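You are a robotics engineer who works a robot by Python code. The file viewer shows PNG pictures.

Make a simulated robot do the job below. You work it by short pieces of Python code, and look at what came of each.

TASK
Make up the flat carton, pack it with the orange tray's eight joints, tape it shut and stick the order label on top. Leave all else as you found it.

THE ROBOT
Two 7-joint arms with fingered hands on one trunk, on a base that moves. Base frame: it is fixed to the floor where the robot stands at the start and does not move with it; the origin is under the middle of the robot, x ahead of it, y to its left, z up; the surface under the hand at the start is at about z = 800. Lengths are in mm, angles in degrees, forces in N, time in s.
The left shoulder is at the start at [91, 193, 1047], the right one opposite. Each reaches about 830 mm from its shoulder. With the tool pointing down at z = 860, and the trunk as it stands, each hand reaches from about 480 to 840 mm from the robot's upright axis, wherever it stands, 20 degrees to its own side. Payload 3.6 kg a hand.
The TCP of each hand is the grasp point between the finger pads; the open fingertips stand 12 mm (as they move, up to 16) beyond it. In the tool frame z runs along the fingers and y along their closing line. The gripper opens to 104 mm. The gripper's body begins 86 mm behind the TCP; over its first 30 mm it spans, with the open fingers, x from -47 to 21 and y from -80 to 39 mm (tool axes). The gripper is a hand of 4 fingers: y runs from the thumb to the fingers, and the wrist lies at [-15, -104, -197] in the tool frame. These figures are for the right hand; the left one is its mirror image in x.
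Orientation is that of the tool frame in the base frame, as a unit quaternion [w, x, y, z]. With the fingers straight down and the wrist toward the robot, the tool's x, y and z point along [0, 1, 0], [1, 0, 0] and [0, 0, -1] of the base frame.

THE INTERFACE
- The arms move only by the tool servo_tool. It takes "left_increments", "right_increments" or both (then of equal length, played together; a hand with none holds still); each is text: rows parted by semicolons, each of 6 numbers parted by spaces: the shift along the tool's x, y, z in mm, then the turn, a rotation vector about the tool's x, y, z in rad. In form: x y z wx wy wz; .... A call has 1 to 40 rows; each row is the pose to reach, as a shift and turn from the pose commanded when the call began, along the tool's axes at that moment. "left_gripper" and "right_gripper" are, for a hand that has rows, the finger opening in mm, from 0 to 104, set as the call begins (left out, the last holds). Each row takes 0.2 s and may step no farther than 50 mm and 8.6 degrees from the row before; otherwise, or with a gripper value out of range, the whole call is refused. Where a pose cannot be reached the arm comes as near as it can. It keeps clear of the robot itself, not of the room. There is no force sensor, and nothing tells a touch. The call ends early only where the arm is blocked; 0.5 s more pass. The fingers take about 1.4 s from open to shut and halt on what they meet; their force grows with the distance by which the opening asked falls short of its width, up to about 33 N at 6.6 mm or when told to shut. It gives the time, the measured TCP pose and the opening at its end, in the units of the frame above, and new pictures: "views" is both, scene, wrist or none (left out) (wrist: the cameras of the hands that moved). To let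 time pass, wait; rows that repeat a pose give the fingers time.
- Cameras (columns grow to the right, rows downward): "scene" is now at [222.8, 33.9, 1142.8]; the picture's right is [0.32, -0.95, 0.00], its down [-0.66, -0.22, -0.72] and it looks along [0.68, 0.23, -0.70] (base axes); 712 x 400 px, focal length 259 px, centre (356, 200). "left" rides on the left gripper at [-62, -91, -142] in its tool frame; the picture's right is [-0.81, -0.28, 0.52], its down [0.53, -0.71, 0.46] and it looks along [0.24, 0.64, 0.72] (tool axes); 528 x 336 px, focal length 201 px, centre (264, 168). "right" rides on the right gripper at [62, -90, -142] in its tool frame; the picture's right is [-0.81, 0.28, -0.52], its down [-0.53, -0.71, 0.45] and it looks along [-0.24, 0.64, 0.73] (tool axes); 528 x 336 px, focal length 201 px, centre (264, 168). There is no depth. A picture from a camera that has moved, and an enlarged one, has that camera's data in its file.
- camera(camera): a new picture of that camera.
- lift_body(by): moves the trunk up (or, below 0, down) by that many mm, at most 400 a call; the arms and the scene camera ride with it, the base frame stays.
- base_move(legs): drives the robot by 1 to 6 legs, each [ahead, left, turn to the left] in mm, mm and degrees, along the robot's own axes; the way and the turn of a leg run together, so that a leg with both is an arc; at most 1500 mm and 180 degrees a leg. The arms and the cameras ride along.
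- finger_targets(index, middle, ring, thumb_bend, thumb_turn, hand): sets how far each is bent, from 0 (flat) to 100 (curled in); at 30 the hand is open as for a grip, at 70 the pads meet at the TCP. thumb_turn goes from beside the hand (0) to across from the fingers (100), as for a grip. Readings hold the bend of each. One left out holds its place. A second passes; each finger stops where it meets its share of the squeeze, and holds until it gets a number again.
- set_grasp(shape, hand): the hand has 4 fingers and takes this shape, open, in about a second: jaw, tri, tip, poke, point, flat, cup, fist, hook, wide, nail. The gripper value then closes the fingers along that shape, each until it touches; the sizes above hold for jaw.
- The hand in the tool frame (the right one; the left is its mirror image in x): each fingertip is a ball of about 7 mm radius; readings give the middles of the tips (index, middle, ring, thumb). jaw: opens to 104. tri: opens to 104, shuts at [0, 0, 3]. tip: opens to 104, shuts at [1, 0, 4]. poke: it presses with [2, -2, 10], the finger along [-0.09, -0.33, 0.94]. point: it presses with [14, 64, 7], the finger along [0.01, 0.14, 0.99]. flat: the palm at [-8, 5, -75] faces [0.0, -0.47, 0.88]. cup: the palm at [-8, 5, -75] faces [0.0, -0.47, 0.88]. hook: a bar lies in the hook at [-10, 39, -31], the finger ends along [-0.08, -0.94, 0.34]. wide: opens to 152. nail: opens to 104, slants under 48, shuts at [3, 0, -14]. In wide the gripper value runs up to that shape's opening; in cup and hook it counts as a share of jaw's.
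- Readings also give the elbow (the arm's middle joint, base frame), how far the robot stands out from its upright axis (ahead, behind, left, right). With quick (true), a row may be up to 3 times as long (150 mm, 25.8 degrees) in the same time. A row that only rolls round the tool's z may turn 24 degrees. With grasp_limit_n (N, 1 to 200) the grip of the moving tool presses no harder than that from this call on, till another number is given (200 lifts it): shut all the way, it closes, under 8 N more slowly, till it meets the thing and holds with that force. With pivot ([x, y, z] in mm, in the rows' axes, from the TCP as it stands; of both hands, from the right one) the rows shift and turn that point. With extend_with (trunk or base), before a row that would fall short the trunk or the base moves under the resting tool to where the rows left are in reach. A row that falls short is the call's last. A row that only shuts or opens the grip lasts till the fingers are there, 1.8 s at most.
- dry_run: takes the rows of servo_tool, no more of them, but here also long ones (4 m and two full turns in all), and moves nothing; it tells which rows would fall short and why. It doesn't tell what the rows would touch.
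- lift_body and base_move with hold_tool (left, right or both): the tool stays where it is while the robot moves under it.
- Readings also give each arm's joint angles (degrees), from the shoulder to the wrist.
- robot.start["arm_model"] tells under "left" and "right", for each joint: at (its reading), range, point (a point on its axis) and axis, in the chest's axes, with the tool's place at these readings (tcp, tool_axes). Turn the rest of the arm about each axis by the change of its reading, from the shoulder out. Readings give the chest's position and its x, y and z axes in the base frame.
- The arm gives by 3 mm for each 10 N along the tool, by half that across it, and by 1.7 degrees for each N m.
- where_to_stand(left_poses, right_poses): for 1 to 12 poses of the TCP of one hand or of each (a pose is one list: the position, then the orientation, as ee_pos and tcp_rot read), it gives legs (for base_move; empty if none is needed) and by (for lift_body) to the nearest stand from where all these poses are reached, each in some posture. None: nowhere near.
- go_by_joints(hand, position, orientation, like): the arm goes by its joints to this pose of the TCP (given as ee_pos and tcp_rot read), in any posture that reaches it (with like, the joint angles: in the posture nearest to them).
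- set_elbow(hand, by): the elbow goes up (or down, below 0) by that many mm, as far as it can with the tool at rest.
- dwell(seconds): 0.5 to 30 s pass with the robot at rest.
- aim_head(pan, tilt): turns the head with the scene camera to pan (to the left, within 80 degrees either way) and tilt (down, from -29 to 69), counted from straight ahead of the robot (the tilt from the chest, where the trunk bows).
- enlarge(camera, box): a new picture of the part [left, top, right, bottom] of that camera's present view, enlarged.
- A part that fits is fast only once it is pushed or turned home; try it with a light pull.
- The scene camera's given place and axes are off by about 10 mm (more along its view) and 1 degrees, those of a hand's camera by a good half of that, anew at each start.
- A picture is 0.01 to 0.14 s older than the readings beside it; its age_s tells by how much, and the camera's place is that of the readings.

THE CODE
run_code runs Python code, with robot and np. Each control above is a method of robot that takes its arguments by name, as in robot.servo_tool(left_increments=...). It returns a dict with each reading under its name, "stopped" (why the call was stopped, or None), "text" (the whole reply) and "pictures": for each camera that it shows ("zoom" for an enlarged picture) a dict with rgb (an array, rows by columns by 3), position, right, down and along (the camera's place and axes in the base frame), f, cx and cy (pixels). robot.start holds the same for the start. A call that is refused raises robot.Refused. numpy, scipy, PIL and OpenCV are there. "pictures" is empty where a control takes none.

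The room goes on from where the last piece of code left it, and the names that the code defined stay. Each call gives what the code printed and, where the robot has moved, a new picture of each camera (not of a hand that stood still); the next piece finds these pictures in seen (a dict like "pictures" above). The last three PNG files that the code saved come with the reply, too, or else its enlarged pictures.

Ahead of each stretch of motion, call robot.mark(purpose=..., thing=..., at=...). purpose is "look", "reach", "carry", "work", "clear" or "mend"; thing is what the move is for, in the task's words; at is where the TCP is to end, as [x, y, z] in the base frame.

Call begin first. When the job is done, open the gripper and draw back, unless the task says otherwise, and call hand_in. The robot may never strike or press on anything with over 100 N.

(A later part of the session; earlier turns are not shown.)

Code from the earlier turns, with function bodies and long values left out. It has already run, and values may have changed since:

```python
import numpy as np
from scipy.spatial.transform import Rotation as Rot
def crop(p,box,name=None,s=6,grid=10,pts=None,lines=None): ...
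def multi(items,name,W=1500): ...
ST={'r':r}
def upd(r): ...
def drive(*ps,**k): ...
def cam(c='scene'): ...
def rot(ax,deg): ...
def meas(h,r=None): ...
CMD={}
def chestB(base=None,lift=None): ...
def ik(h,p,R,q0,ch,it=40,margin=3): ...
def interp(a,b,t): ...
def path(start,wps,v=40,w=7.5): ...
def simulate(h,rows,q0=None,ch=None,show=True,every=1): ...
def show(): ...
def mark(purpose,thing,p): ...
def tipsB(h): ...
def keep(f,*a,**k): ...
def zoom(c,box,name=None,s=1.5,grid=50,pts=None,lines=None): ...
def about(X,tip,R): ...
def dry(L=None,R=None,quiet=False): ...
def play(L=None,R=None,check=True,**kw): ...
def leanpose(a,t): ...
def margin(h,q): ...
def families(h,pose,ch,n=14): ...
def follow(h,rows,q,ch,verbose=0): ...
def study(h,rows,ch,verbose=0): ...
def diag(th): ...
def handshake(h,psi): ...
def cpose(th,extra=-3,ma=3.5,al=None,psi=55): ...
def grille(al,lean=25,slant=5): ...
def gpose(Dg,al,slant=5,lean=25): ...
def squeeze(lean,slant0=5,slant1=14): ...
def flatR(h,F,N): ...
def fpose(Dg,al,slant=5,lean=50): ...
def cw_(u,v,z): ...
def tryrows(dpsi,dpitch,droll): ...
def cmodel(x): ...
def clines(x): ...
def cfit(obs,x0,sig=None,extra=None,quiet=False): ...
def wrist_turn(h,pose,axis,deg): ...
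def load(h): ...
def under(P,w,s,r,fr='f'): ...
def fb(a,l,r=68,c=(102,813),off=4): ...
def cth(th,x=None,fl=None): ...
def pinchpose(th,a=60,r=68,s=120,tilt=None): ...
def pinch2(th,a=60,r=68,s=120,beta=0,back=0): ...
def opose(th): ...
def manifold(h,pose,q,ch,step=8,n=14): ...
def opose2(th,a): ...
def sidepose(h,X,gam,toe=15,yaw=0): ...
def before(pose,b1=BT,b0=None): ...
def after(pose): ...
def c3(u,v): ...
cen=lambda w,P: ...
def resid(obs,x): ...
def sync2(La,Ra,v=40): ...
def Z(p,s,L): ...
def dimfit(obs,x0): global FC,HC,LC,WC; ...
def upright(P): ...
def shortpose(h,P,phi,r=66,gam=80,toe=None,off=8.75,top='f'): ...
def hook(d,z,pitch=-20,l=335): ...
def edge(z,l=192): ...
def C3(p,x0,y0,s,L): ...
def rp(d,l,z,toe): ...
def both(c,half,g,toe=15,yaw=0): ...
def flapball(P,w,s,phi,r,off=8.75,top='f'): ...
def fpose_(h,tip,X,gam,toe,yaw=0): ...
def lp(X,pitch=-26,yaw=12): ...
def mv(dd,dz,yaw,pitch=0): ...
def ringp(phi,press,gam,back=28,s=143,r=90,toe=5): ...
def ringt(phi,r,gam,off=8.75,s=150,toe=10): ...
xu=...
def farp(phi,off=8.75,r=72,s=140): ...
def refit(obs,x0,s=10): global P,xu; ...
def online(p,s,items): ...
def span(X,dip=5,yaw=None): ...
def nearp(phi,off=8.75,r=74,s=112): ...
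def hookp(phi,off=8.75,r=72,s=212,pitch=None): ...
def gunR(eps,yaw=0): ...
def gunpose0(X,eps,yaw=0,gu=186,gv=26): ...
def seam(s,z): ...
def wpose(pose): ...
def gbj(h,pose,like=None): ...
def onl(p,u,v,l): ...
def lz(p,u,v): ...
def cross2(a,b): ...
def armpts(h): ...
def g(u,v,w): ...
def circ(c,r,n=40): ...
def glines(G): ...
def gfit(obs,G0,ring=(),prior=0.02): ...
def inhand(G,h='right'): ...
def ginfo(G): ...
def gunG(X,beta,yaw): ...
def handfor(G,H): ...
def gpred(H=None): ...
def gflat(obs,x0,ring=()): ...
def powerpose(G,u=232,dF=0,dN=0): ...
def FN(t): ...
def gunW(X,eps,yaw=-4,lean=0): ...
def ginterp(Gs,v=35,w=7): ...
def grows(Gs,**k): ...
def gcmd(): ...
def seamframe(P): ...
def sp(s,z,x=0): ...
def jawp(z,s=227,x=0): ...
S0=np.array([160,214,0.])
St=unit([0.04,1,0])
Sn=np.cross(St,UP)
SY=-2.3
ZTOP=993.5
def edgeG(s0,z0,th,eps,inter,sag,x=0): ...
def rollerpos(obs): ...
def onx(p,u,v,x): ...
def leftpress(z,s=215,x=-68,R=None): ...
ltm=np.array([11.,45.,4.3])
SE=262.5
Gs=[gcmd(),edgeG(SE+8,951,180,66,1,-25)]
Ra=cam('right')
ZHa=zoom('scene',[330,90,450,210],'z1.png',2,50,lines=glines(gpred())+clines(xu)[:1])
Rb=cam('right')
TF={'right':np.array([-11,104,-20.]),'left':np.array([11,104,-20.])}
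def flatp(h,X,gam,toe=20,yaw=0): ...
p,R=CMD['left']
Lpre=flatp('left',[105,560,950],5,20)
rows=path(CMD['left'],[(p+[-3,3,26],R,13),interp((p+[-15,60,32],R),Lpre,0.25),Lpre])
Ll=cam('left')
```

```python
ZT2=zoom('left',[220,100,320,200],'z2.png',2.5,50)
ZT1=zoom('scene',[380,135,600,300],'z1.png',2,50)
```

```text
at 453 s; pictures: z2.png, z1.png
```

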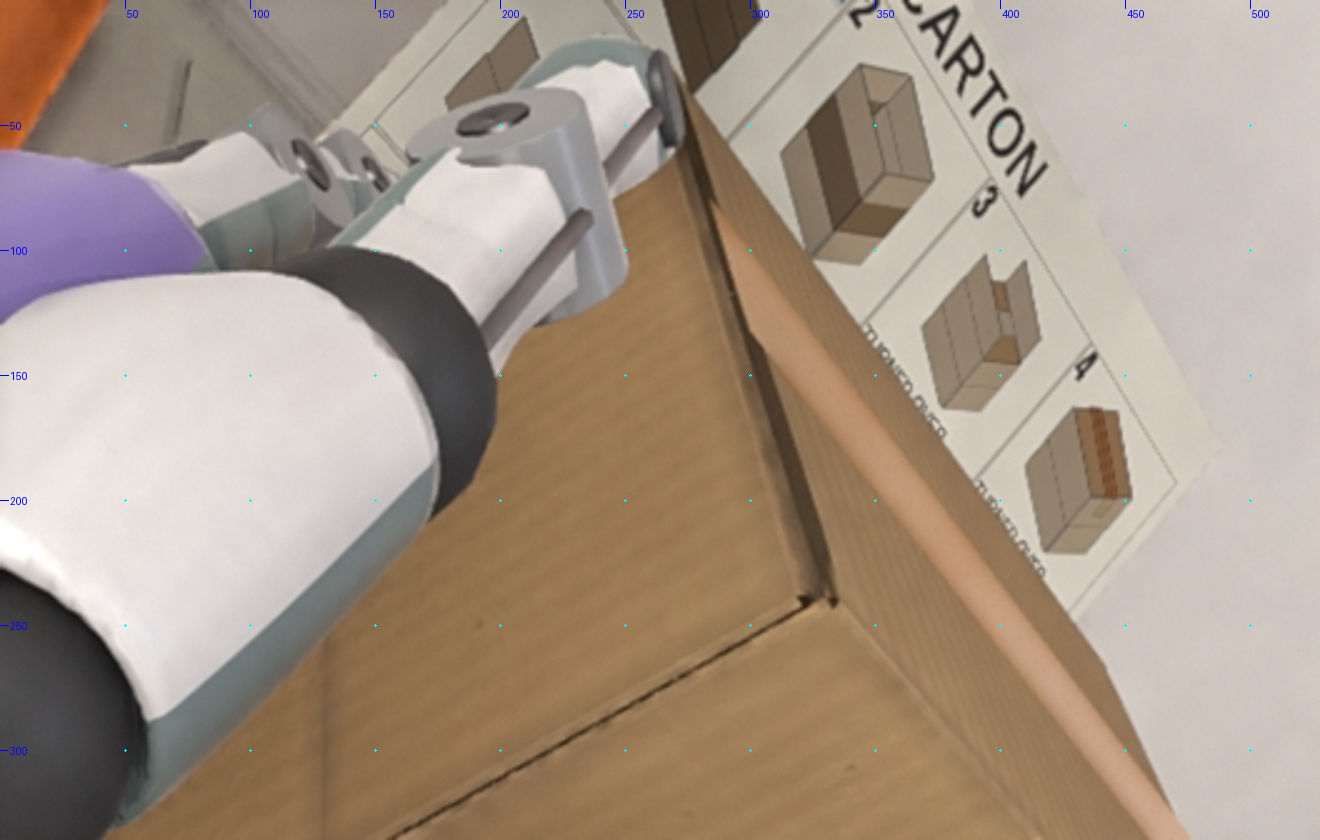

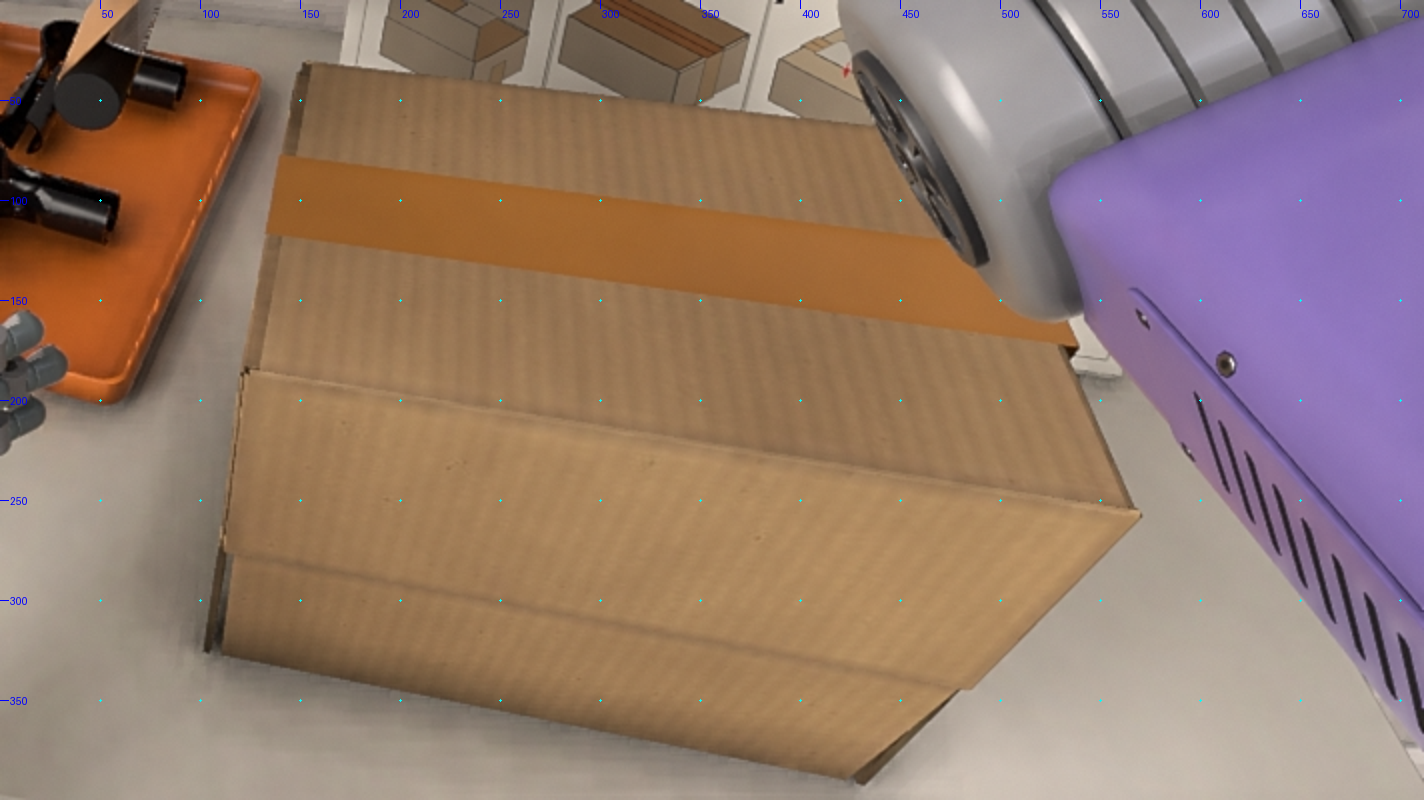

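```python
Rb=cam('right'); ZHb=zoom('scene',[310,10,430,175],None); crop(ZHb,(200,0,520,400),'z1.png',2.5,50)
Gb=gfit(Z(ZHa,2,[('roller',517,443),('bladeT',597,383)])+Z(Ll,2.5,[('roller',722,205),('cap',982,52),('bladeT',774,209)])+[(Rb,'plate',223,170),(Rb,'hsTR',253,77)],gpred(),[(ZHa,585/2,130/2)]+[(Ll,u/2.5,v/2.5) for u,v in ((889,85),(945,150),(1062,20))],prior=0.15); Hn=ginfo(Gb)
crop(ZHb,(200,0,520,400),'z1.png',2.5,50,lines=glines(Gb))
lf=np.array(ST['r']['left_fingertips'])
def palmdown(X,pitch,yaw,h='left',tip=None):
    F=rot([0,0,1],yaw)@rot([0,1,0],pitch)@np.array([1.,0,0]); return about(X,lf[1] if tip is None else tip,flatR(h,F,[0,0,-1.]))
def segd(a,b,c,d):
    t=np.linspace(0,1,15)[:,None]; A=a+t*(b-a); B=c+t*(d-c); return np.linalg.norm(A[:,None]-B[None],axis=2).min()
def caps(h,pose,pts):
    p,R=pose; return [(pts[1],pts[3],58),(pts[3],pts[5],50),((pts[3]+2*pts[5])/3,(pts[3]+2*pts[5])/3,72),(pts[5],pts[5],58),(pts[5],p+R@[0,15,-75],38),(p+R@[0,15,-75],p+R@[0,70,-20],25)]
def gap(A,B): return min(segd(a,b,c,d)-r-s for a,b,r in A for c,d,s in B)
Lp=palmdown(sp(190,1000,-42),12,-35)
for BT_ in ((-375,425,19.5),(-368,475,20),(-360,470,28)):
    ch=chestB(BT_,128); qL=follow('left',path(CMD['left'],[Lp]),ik('left',*CMD['left'],ST['r']['left_joint angles'],ch)[0],ch)[-1]
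    Gs=[gcmd(),gunW(sp(235,1001),82,SY),gunW(sp(268,1000),40,SY),gunW(sp(268,990),4,SY),gunW(sp(268,955),4,SY)]
    rows=grows(Gs); oR=follow('right',rows,ik('right',*CMD['right'],ST['r']['right_joint angles'],ch)[0],ch)
    print(BT_,'L',qL[0].round(0),qL[1].round(0),qL[3][5].round(0),'R',oR[-1][0].round(0),oR[-1][1].round(0),'elb',oR[-1][3][3].round(0),'wr',oR[-1][3][5].round(0),'gap',min(gap(caps('left',Lp,qL[3]),caps('right',r,o[3])) for r,o in zip(rows,oR)).round(0))
```

```text
resid [ 1.  1. -0. -1. -2.  1.  1. -0. -2.  1. -1.  3.  1. -0. -0. -1.  2. -3.]
roller [ 168.   546.6 1043.6] u [-0.04  0.43  0.9 ] w [-1.   -0.05 -0.02] | in hand [223.6  45.4 -30.6] [31.4 -4.6  3.1]
(-375, 425, 19.5) L [ 73.  27. -72. 128.  19. -55.  41.] 0.0 [ -91.  562. 1065.] R [ 113.  -19.  -82.   26.   61.  -84. -110.] 0.0 elb [ -22.  481. 1167.] wr [ 132.  726. 1169.] gap 31.0
(-368, 475, 20) L [ 66.  16. -70. 126.  13. -63.  36.] 0.0 [ -91.  562. 1065.] R [112.  -0. -85.  58.  63. -90. -97.] 0.0 elb [  41.  451. 1159.] wr [ 132.  726. 1169.] gap 45.0
(-360, 470, 28) L [ 72.  12. -77. 123.  16. -59.  38.] 0.0 [ -91.  562. 1065.] R [111.  13. -85.  70.  63. -93. -90.] 0.0 elb [  80.  442. 1157.] wr [ 132.  726. 1169.] gap 52.0
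at 453 s; pictures: z1.png
```

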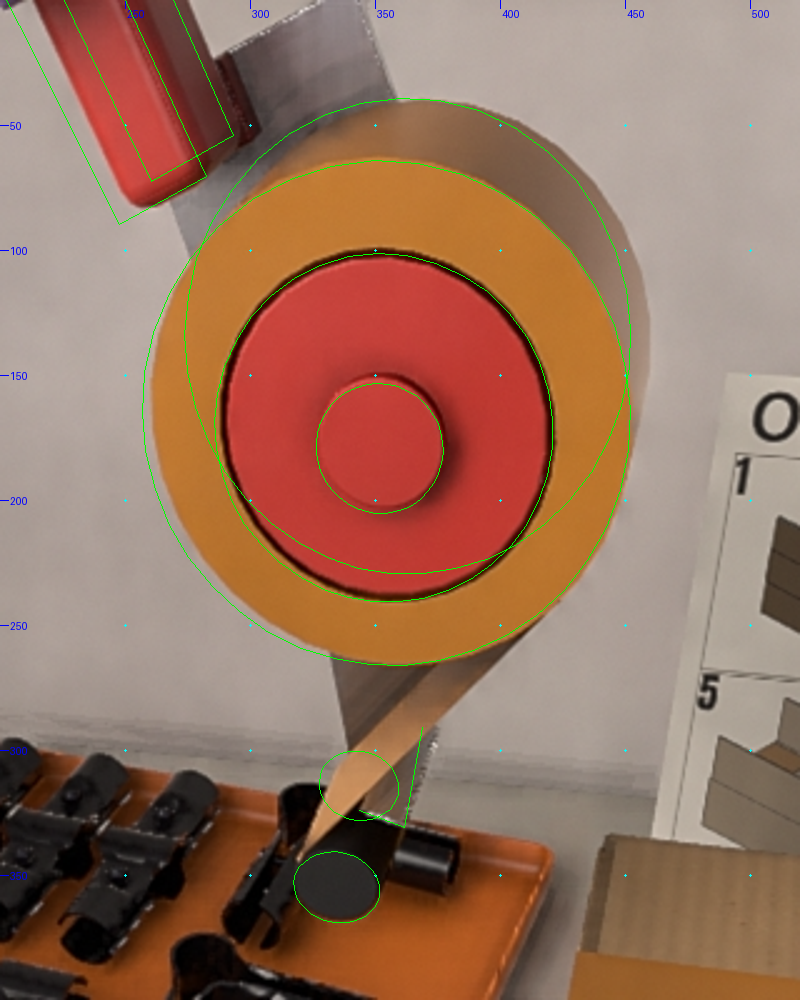

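```python
obs=C3(ZHb,200,0,2.5,[('roller',337,887),('bladeT',405,827),('bladeB',438,730),('bladeB',438,730),('cap',380,447),('plate',358,-2)])+Z(Ll,2.5,[('roller',722,205),('cap',982,52),('bladeT',774,209)])+[(Rb,'plate',223,170),(Rb,'hsTR',253,77)]
Gb=gfit(obs,Gb,[(ZHb,200+u/2.5,v/2.5) for u,v in ((224,420),(380,250),(552,430),(385,599))]+[(Ll,u/2.5,v/2.5) for u,v in ((889,85),(945,150),(1062,20))],prior=0.1); Hn=ginfo(Gb)
BT=np.array([-368,478,21.])
print('left tips after',[after((t,np.eye(3)))[0].round(0) for t in tipsB('left')],'roller',after(gpred())[0])
mark('mend','tape end on the left wall',after(CMD['right'])[0])
keep(drive,BT); show()
ZHa=zoom('scene',[300,0,620,300],'z1.png',2,50,lines=glines(gpred())+clines(xu)[:6])
```

```text
resid [ 2.  1.  1.  0. -2. -1. -2. -1. -1.  1.  1. -4. -2.  3.  1. -0. -1.  2. -1.  3.  0.  0. -2.  1.  0. -1. -1.  2. -3.]
roller [ 168.4  544.1 1043.3] u [-0.03  0.44  0.9 ] w [-1.   -0.03 -0.02] | in hand [225.1  43.4 -31.3] [32.9 -3.7  2.3]
left tips after [array([101., 627., 973.]), array([107., 620., 951.]), array([100., 627., 931.]), array([  60.,  643., 1013.])] roller [ 172.47  611.03 1043.3 ]
legs [[25.1, 47.0, 1.49]] -> base [-369.56  478.29   20.93]
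  cmd of right changed by [-0.26  1.89 -0.27] 0.2 deg
left [ 11.74 586.45 969.2 ] off [ 0.55  0.36 -0.64] 0.2 deg w 0.0 q [ 58.  54. -64. 125.  73.  -1.  70.] elb [-348.  944.  997.]
right [ 224.43  703.3  1247.8 ] off [ 0.26 -1.89  0.27] 0.2 deg w 19.7 q [107.  18. -35.  92.  64. -80. -90.] elb [  76.  359. 1138.]
base [-369.56  478.29   20.93] lift 128.0 t 454.6
at 455 s; pictures: scene, right, left, z1.png
```

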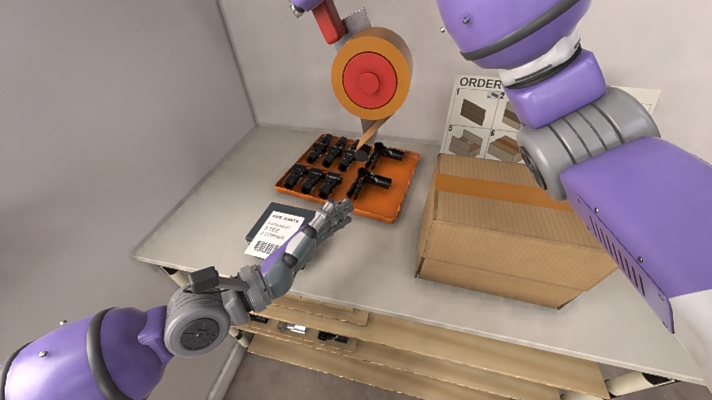

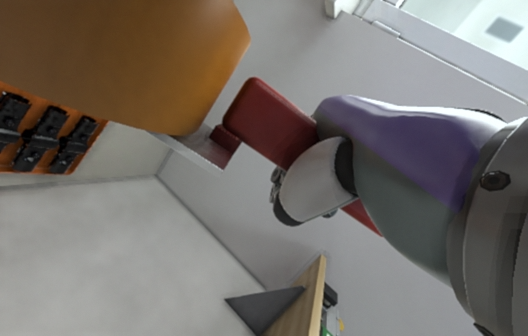

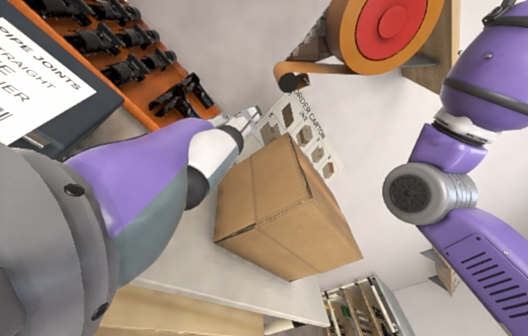

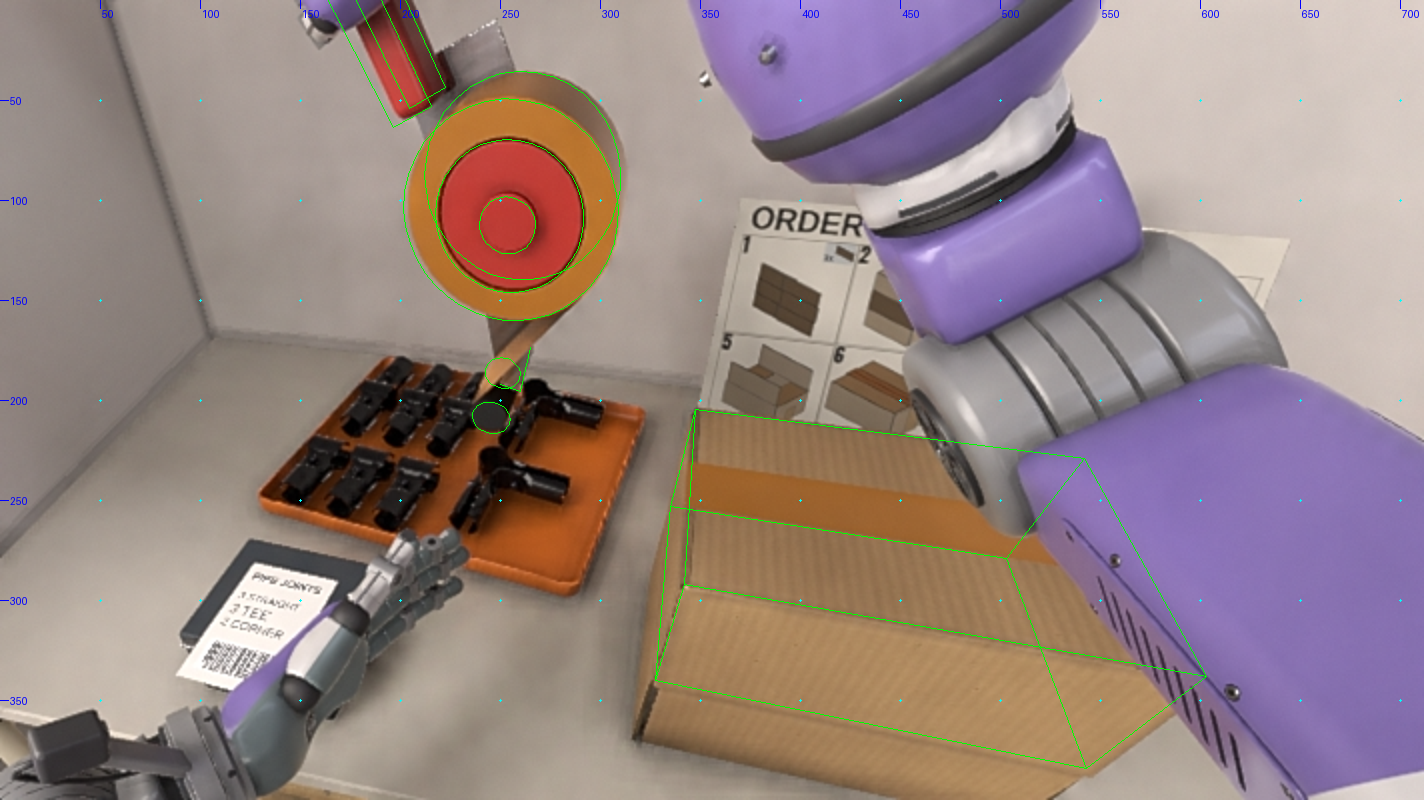

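```python
Lp=lambda z,s=160,x=-45: palmdown(sp(s,z,x),13,-20)
Lrows=path(CMD['left'],[interp(CMD['left'],Lp(1060,290,-110),0.55),Lp(1045,250,-100),Lp(1022),Lp(1004)+(9,),Lp(985)+(5,)])
for r in Lrows[::2]: print((r[0]+r[1]@lf[2]).round(0),(r[0]+r[1]@lf[3]).round(0),end=' | ')
Rrows=grows([gcmd(),gunW(sp(240,1035),80,SY)+(20,),gunW(sp(230,1012),82,SY)+(10,)])
o=simulate('left',Lrows,every=5); print(len(Lrows),len(Rrows))
mark('mend','tape end on the left wall',Rrows[-1][0])
play(Lrows,Rrows); print(load('left'),meas('left')[0]-CMD['left'][0],[FN(t) for t in ST['r']['left_fingertips']]); f0=load('right'); print('free',f0,meas('right')[0]-CMD['right'][0])
play(None,grows([gcmd(),gunW(sp(230,ZTOP+12-6.5),82,SY)+(4,),gunW(sp(250,ZTOP+12-6),82,SY)+(8,)])); show(); print(load('right'),gpred()[0],tipsB('left').round(0))
ZHa=zoom('scene',[390,90,560,240],'z1.png',2,50,lines=glines(gpred())+clines(xu)[:1])
```

```text
[ 99. 622. 941.] [  56.  629. 1023.] | [ 97. 617. 965.] [  46.  605. 1041.] | [ 93. 607. 989.] [  35.  579. 1056.] | [  87.  592. 1012.] [  24.  551. 1065.] | [  83.  561. 1027.] [  15.  511. 1065.] | [  77.  527. 1040.] [   6.  471. 1059.] | [  71.  490. 1050.] [  -2.  433. 1050.] | [ 105.  429. 1035.] [  32.  371. 1035.] | [ 122.  398. 1018.] [  49.  341. 1018.] | [ 122.  398. 1004.] [  49.  341. 1004.] | [122. 398. 995.] [ 49. 341. 995.] | 0 [  9. 581. 972.] err 0 0 q [ 48.  50. -50. 128.  65. -14.  69.] elb [-364.  924.  969.] wr [-127.  759.  983.]
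5 [ -3. 558. 984.] err 3 0 q [ 53.  42. -46. 141.  36. -45.  68.] elb [-328.  908.  955.] wr [-140.  715. 1061.]
10 [ -9. 508. 986.] err 28 4 q [ 65.  20. -60. 141.  16. -81.  52.] elb [-218.  827.  936.] wr [-134.  608. 1105.]
15 [ 41. 393. 962.] err 0 0 q [ 71.  -2. -79. 124.  -6. -88.  51.] elb [-155.  721.  944.] wr [-128.  471. 1087.]
20 [ 41. 393. 930.] err 0 0 q [ 68.   0. -82. 122.  -9. -83.  54.] elb [-169.  730.  933.] wr [-128.  471. 1055.]
21 [ 41. 393. 925.] err 0 0 q [ 68.   1. -82. 122. -10. -82.  54.] elb [-171.  731.  932.] wr [-128.  471. 1050.]
22 11
left hand would fall short: row 8, 9, 10, 11, 12, 13, 14 (row 8: joint 4 at its end (1 is at the shoulder); short by 11.0 mm and 6.0 degrees; another posture of the arm reaches the last pose; with extend_with the robot looks for a place from which the rows are in reach)
Traceback (most recent call last):
  File "code263", line 8, in <module>
    play(Lrows,Rrows); print(load('left'),meas('left')[0]-CMD['left'][0],[FN(t) for t in ST['r']['left_fingertips']]); f0=load('right'); print('free',f0,meas('right')[0]-CMD['right'][0])
    ~~~~^^^^^^^^^^^^^
  File "code61", line 15, in play
    if check and not dry(L,R,True): raise Exception('dry run failed; nothing moved')
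                                    ^^^^^^^^^^^^^^^^^^^^^^^^^^^^^^^^^^^^^^^^^^^^^^^^
Exception: dry run failed; nothing moved
at 455 s; pictures: scene
```

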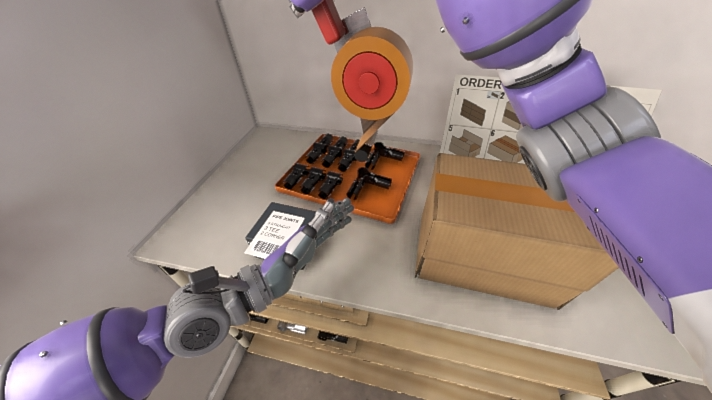

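```python
Lrows=path(CMD['left'],[interp(CMD['left'],Lp(1055,270,-40),0.6),Lp(1035,215,-55),Lp(1020),Lp(1004)+(9,),Lp(985)+(5,)])
for r in Lrows[::2]: print((r[0]+r[1]@lf[2]).round(0),(r[0]+r[1]@lf[0]).round(0),end=' | ')
Rrows=grows([gcmd(),gunW(sp(240,1035),80,SY)+(20,),gunW(sp(230,1012),82,SY)+(10,)]); Rrows=[CMD['right']]*(len(Lrows)-len(Rrows))+Rrows
mark('mend','tape end on the left wall',Rrows[-1][0])
play(Lrows,Rrows); print(load('left'),meas('left')[0]-CMD['left'][0],[FN(t) for t in ST['r']['left_fingertips']]); f0=load('right'); print('free',f0,meas('right')[0]-CMD['right'][0])
play(None,grows([gcmd(),gunW(sp(230,ZTOP+12-6.5),82,SY)+(4,),gunW(sp(250,ZTOP+12-6),82,SY)+(8,)])); show(); print(load('right'),gpred()[0],tipsB('left').round(0))
ZHa=zoom('scene',[390,90,560,240],'z1.png',2,50,lines=glines(gpred())+clines(xu)[:1])
```

```text
[104. 621. 940.] [104. 616. 982.] | [113. 612. 962.] [ 109.  598. 1001.] | [119. 600. 984.] [ 112.  577. 1019.] | [ 125.  583. 1006.] [ 114.  554. 1034.] | [ 125.  551. 1022.] [ 112.  516. 1042.] | [ 120.  504. 1033.] [ 105.  466. 1043.] | [ 114.  453. 1040.] [  98.  414. 1039.] | [ 122.  398. 1025.] [ 106.  359. 1024.] | [ 122.  398. 1009.] [ 106.  359. 1008.] | [ 122.  398. 1000.] [106. 359. 999.] | [122. 398. 990.] [106. 359. 989.] | [-0.25 -0.56 -0.03] [-1.93  0.37  3.51] [array([-12., 105.,   1.]), array([ 11., 115.,   0.]), array([ 34., 105.,  -0.]), array([-41.,  58.,   0.])]
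free [ 0.07 -0.09  0.03] [ 0.16 -0.77  0.1 ]
left [ 40.62 394.06 930.3 ] off [-0.1   0.61  4.81] 1.2 deg w 0.0 q [ 72.   2. -85. 122. -10. -82.  58.] elb [-161.  740.  946.]
right [ 231.05  483.87 1224.7 ] off [-1.   -1.75  3.4 ] 0.9 deg w 19.7 q [ 75.  44.  -1. 116.  83. -73. -95.] elb [  14.  186. 1039.]
base [-369.5   478.42   20.93] lift 128.0 t 462.0
[-0.37  0.39 -0.  ] [ 166.44  459.63 1003.88] [[104. 359. 998.]
 [121. 376. 999.]
 [120. 401. 999.]
 [ 50. 347. 999.]]
at 462 s; pictures: scene, right, left, z1.png
```

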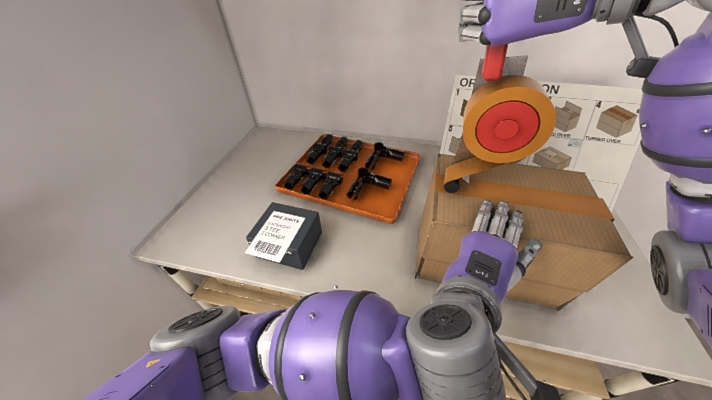

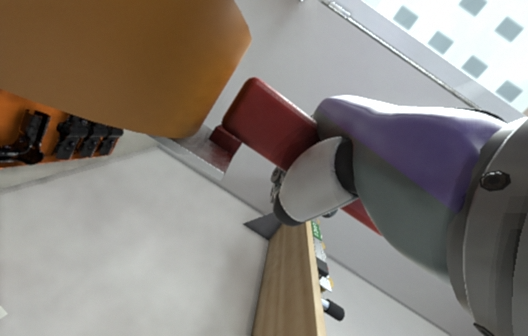

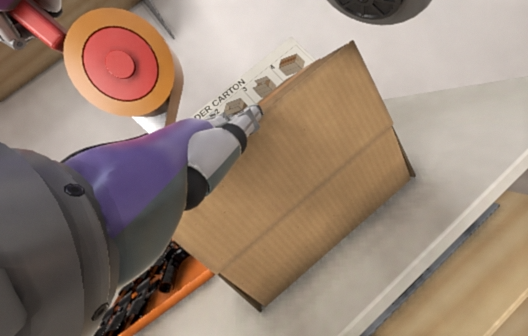

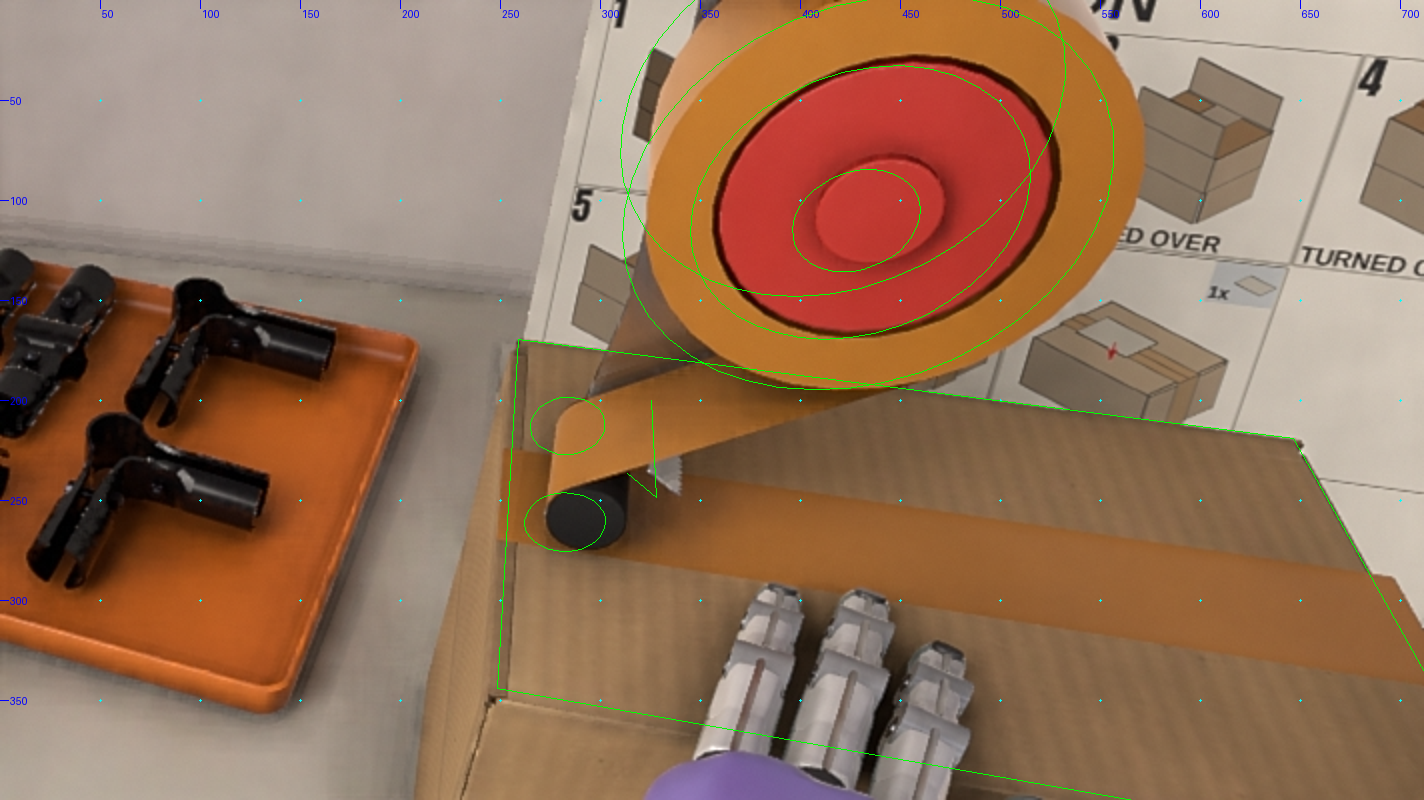

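```python
show()
```

```text
left [ 40.62 394.06 930.3 ] off [-0.1   0.61  4.81] 1.2 deg w 0.0 q [ 72.   2. -85. 122. -10. -82.  58.] elb [-161.  740.  946.]
right [ 231.05  483.87 1224.7 ] off [-1.   -1.75  3.4 ] 0.9 deg w 19.7 q [ 75.  44.  -1. 116.  83. -73. -95.] elb [  14.  186. 1039.]
base [-369.5   478.42   20.93] lift 128.0 t 462.0
at 462 s; pictures: none, as the robot has not moved
```

```python
G=gpred(); print(G[0], gcmd()[0], Hn[0])
ps=cam('scene'); crop(ps,(0,0,712,400),'a.png',1.6,50)
pz=zoom('scene',[390,40,590,240],'b.png',lines=glines(G))
pl=cam('left'); crop(pl,(0,0,528,336),'c.png',2,50)
```

```text
[ 166.44  459.63 1003.88] [169.99 463.8  999.5 ] [225.07  43.43 -31.3 ]
at 462 s; pictures: a.png, b.png, c.png
```

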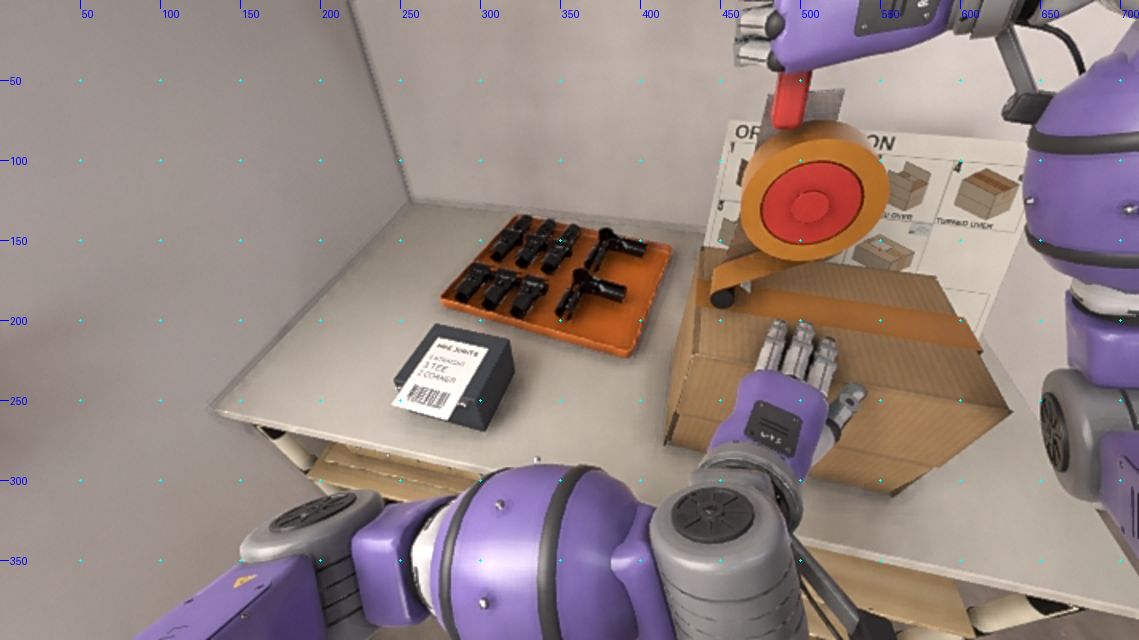

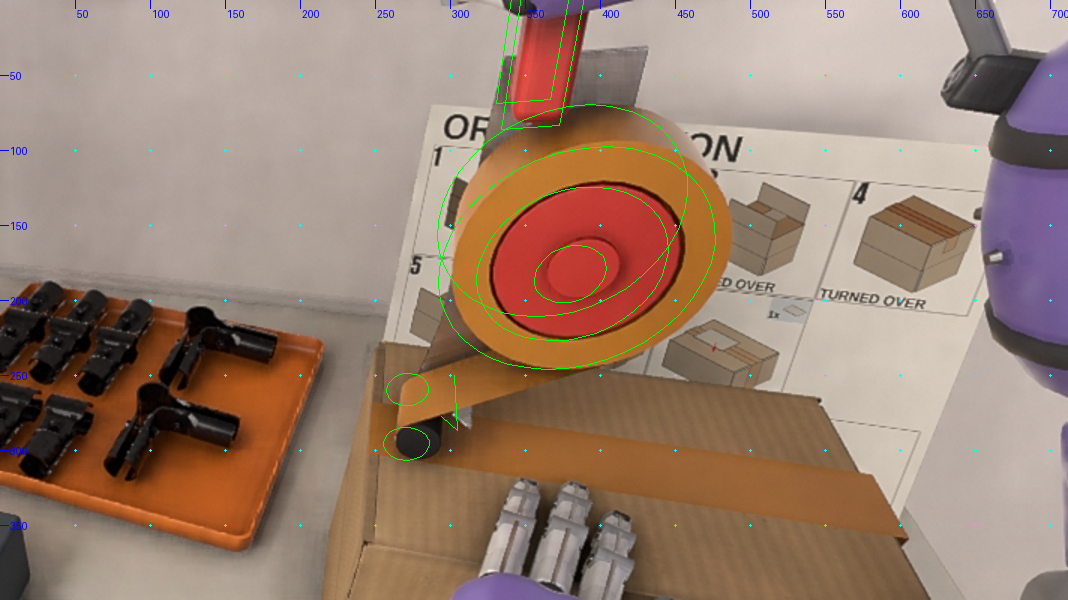

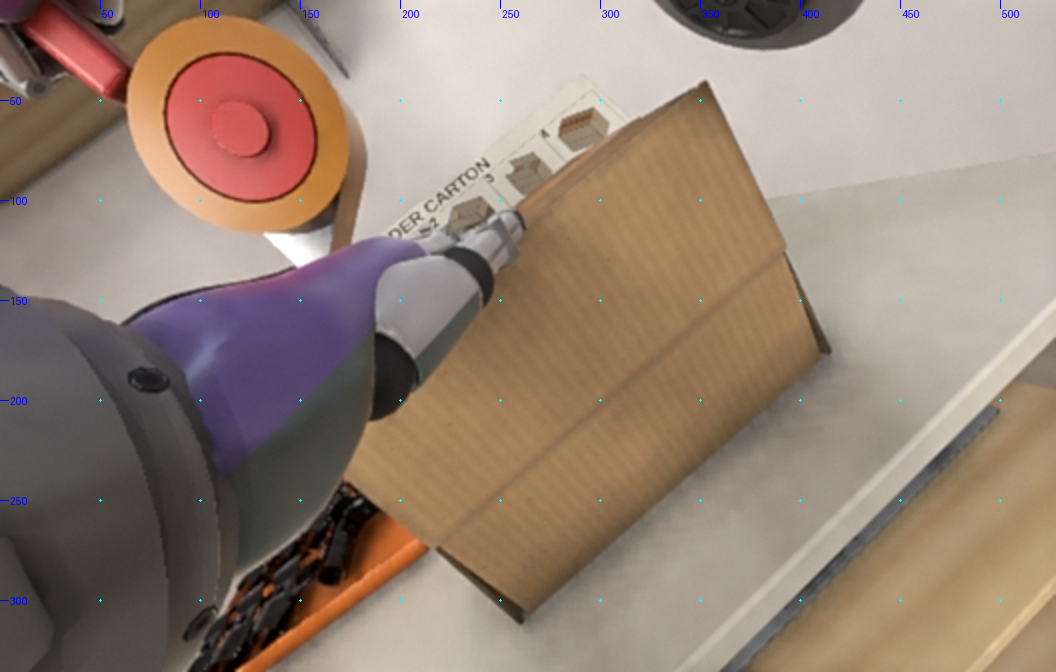

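```python
obs=[(pz,'roller',418/1.5,441/1.5),(pz,'cap',589/1.5,265/1.5),(pl,'cap',120,64),(pz,'bladeT',471/1.5,427/1.5)]
ring=[(pz,490/1.5,275/1.5),(pz,683/1.5,245/1.5),(pz,600/1.5,182/1.5),(pz,575/1.5,338/1.5),(pl,83,58),(pl,158,72),(pl,112,27),(pl,128,101)]
G=gfit(obs,gpred(),ring); Hx=ginfo(G); print(Hn[0],np.degrees(Rot.from_matrix(Hn[1]).as_rotvec()).round(1))
print('s,x',(G[0]-S0)@St,(G[0]-S0)@Sn)
Gs=[gcmd(), edgeG(254,ZTOP,90,65,4,0), edgeG(SE-1.5,992,110,48,4,-4), edgeG(SE-1.5,992,140,28,5,-8), edgeG(SE-1.5,992,165,10,5,-10), edgeG(SE,980,180,3,6,-10),edgeG(SE,945,180,3,6,-10)]
rows=grows(Gs); print(len(rows)); print(dry(None,rows))
out=simulate('right',rows,every=2)
Lc=caps('left',meas('left'),armpts('left'))
print([round(gap(caps('right',r,o[3]),Lc)) for r,o in zip(rows,out)])
```

```text
resid [ 0. -0. -2.  2. -0. -0. -0.  0.  1. -0. -1.  1.  0. -1. -0.  0.]
roller [ 169.4  451.9 1003.4] u [0.07 0.14 0.99] w [-0.99  0.09  0.06] | in hand [226.9  35.4 -32.4] [35.  -0.7  3.7]
[225.07  43.43 -31.3 ] [32.9 -3.7  2.3]
s,x 238.08001161855353 -0.0812955880253714
14
every row is in reach
True
0 [ 233.  509. 1218.] err 0 0 q [ 81.  42.  -8. 114.  79. -75. -94.] elb [  29.  201. 1053.] wr [ 118.  333. 1295.]
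2 [ 235.  553. 1207.] err 0 0 q [ 92.  38. -21. 110.  73. -82. -91.] elb [  53.  236. 1085.] wr [ 121.  396. 1317.]
4 [ 236.  596. 1186.] err 0 0 q [100.  31. -33. 104.  67. -89. -90.] elb [  69.  279. 1110.] wr [ 123.  464. 1326.]
6 [ 238.  636. 1155.] err 0 0 q [106.  24. -43.  96.  62. -94. -91.] elb [  75.  325. 1130.] wr [ 126.  536. 1321.]
8 [ 239.  668. 1114.] err 0 0 q [109.  16. -52.  85.  58. -99. -94.] elb [  73.  372. 1143.] wr [ 129.  609. 1300.]
10 [ 240.  689. 1072.] err 0 0 q [ 111.    8.  -60.   74.   55. -101.  -98.] elb [  63.  414. 1148.] wr [ 132.  670. 1266.]
12 [ 241.  701. 1008.] err 0 0 q [ 110.   -0.  -68.   60.   52. -101. -102.] elb [  45.  459. 1140.] wr [ 134.  727. 1203.]
13 [241. 701. 973.] err 0 0 q [ 107.    0.  -70.   60.   50.  -98. -101.] elb [  43.  456. 1121.] wr [ 134.  727. 1168.]
[90, 88, 85, 76, 69, 63, 58, 55, 52, 49, 42, 34, 22, 14]
at 462 s; pictures: scene
```

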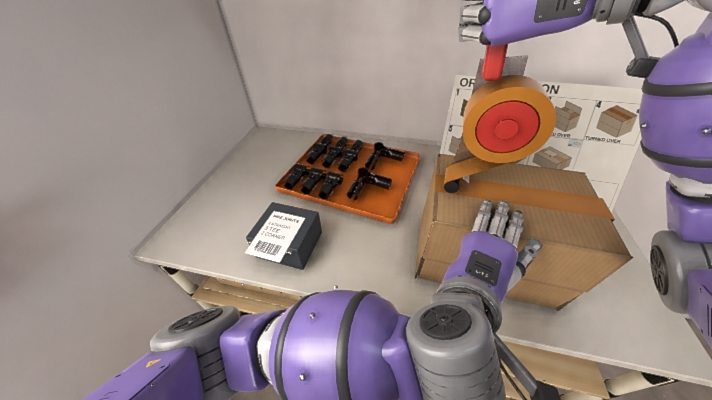

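```python
Gs=[gcmd(), edgeG(257,ZTOP,90,65,5,0), edgeG(SE-1.5,992,110,48,5,-2), edgeG(SE-1.5,992,140,28,6,-6)]
rows=grows(Gs)
Lq=(CMD['left'][0]-[0,0,4],CMD['left'][1])
mark('work','tape gun',rows[-1][0])
play([Lq],rows); show(); print(load('right'),load('left'))
G=gpred(); pz=zoom('scene',[380,60,580,260],'b.png',lines=glines(G)); pl=cam('left'); crop(pl,(0,0,528,336),'c.png',2,50,lines=glines(G))
```

```text
left [ 39.01 394.11 927.  ] off [-1.71  0.66  5.51] 2.0 deg w 96.1 q [ 71.   2. -85. 122. -11. -81.  58.] elb [-164.  741.  947.]
right [ 237.71  665.25 1112.3 ] off [-1.65 -2.43  0.43] 0.4 deg w 19.7 q [109.  16. -52.  86.  58. -99. -93.] elb [  73.  368. 1140.]
base [-369.54  478.51   20.93] lift 128.0 t 464.3
[-0.03 -0.13 -0.23] [-0.39 -1.09 -0.05]
at 464 s; pictures: scene, right, left, b.png, c.png
```

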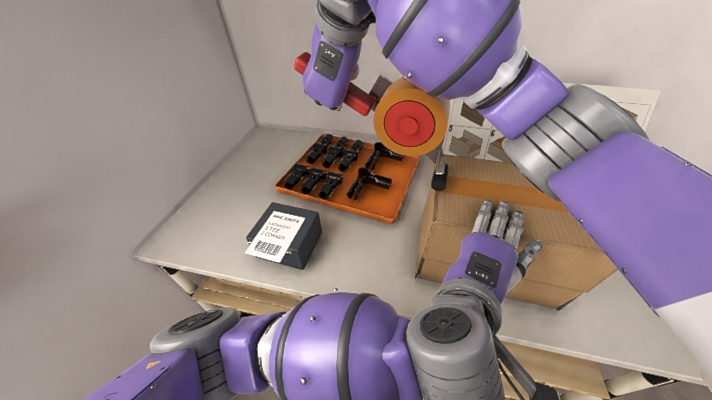

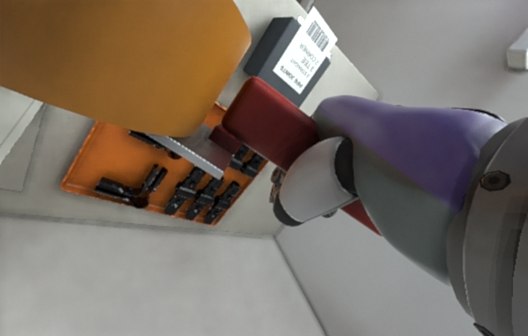

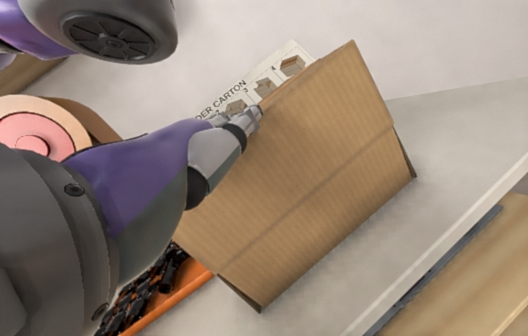

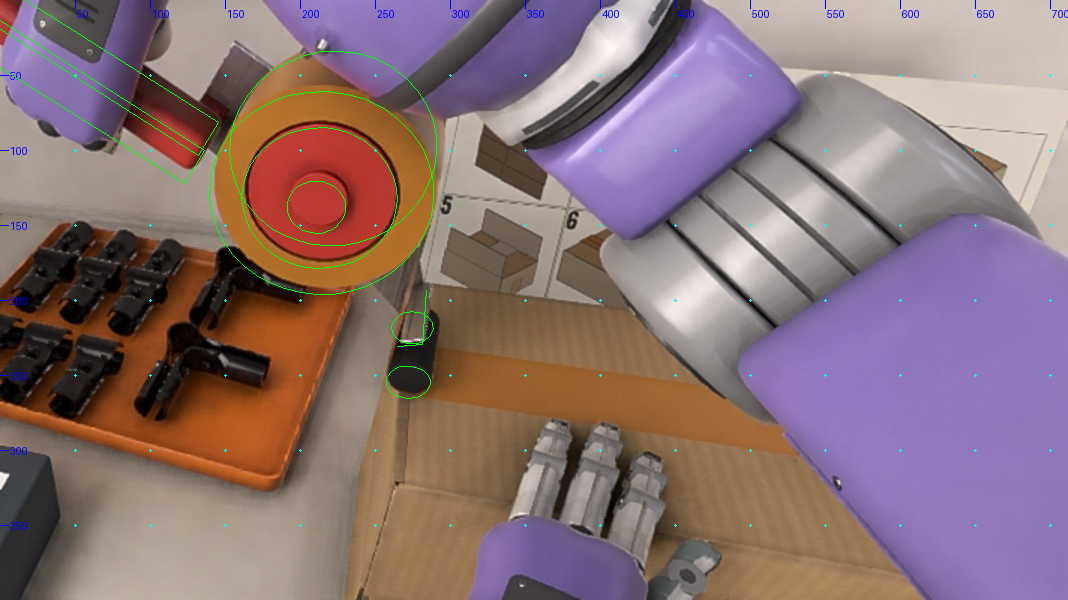

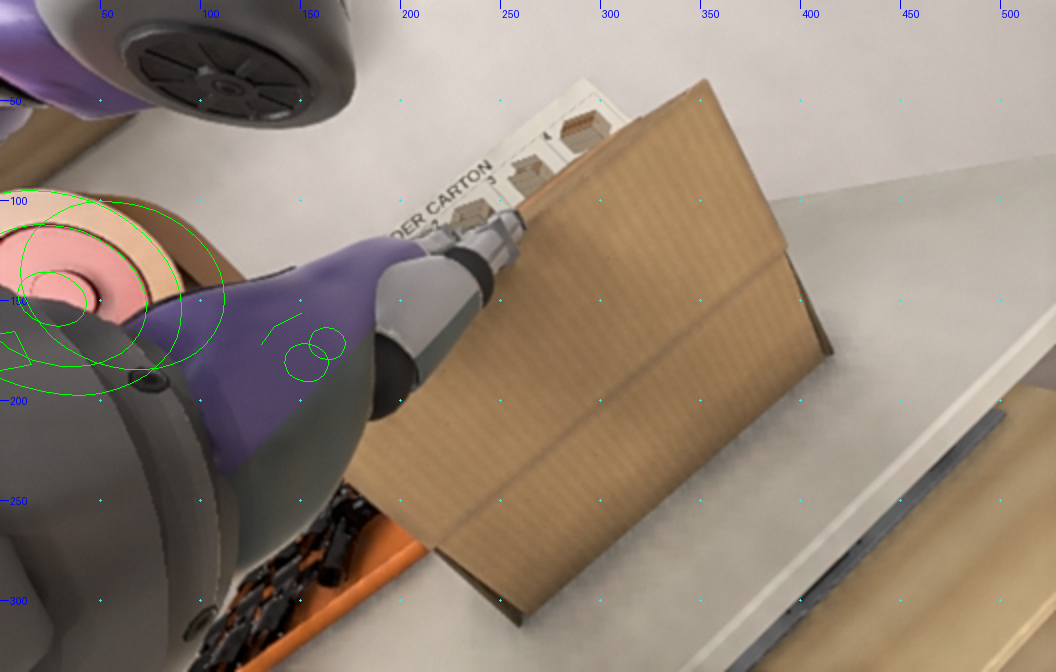

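```python
print(G[0],(G[0]-S0)@St)
pz=zoom('scene',[405,145,475,215],'b.png',s=2.2)
print(pz['rgb'].shape)
```

```text
[ 168.   474.5 1001.5] 260.6091005689488
(400, 712, 3)
at 464 s; pictures: b.png
```

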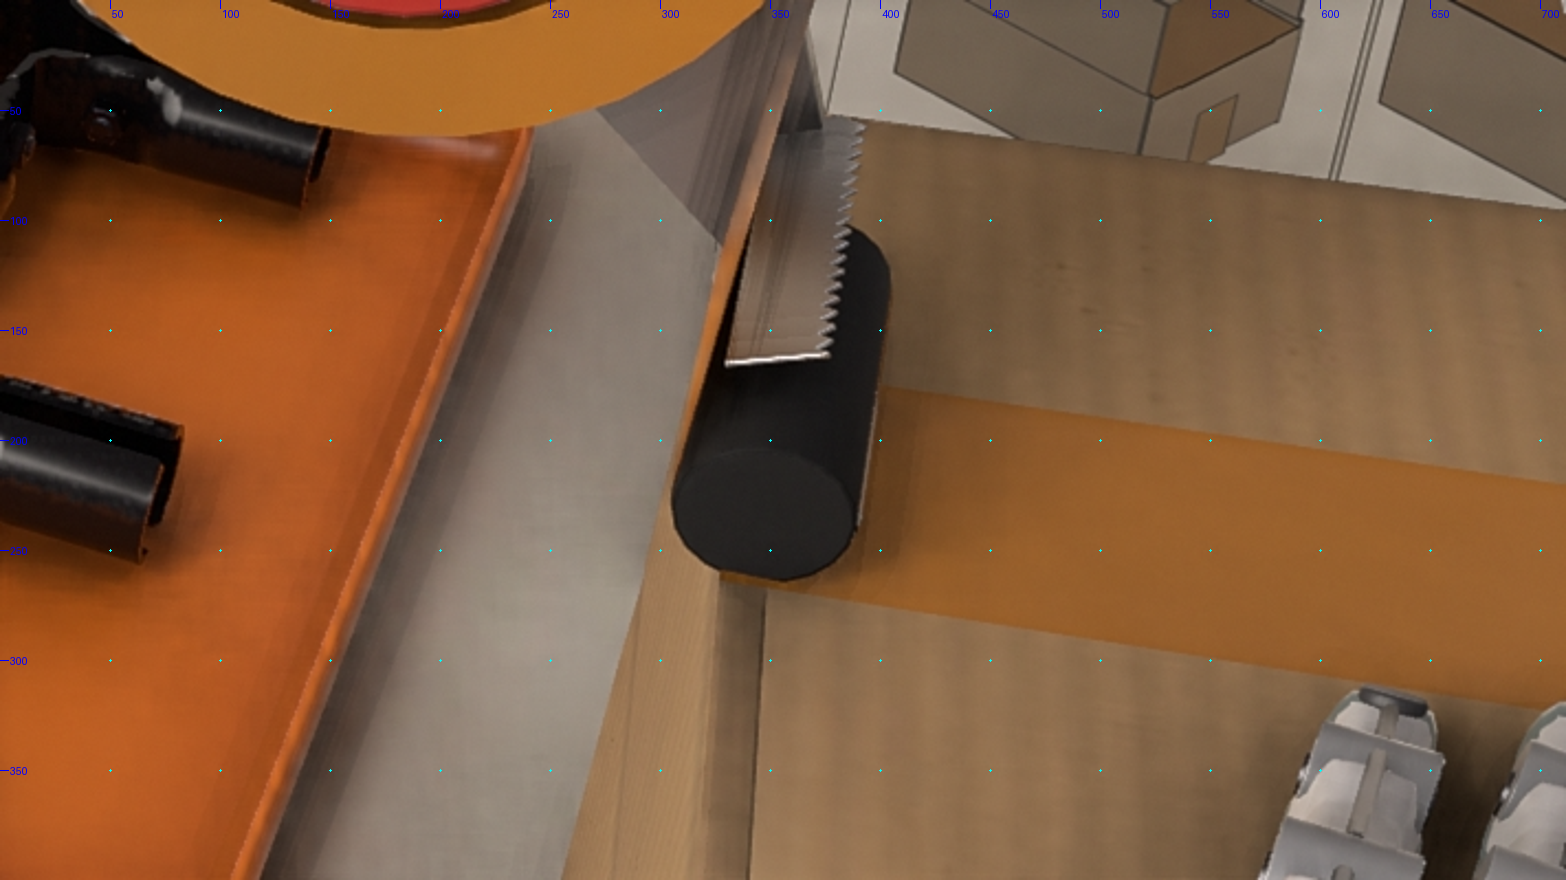

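```python
Gs=[gcmd(), edgeG(SE+1,991,160,14,5,-5), edgeG(SE,985,180,4,6,-8)+(12,), edgeG(SE,958,180,3,7,-8)+(14,)]
rows=grows(Gs)
mark('work','tape gun',rows[-1][0])
play(None,rows); show(); print(load('right'),load('left'))
G=gpred(); print(G[0],(G[0]-S0)@St); pz=zoom('scene',[380,90,560,240],'b.png',s=2,lines=glines(G))
```

```text
left [ 38.43 394.23 927.  ] off [-2.29  0.78  5.51] 2.0 deg w 0.1 q [ 71.   2. -85. 122. -11. -81.  58.] elb [-161.  740.  944.]
right [237.2  703.86 986.  ] off [-3.48  3.26  1.54] 1.5 deg w 19.9 q [ 111.    0.  -75.   60.   56.  -98. -100.] elb [  45.  460. 1143.]
base [-369.54  478.51   20.95] lift 128.0 t 466.0
[-0.87 -0.08 -0.13] [-0.38 -1.1  -0.11]
[166.35 484.01 973.01] 270.0477160950326
at 466 s; pictures: scene, right, left, b.png
```

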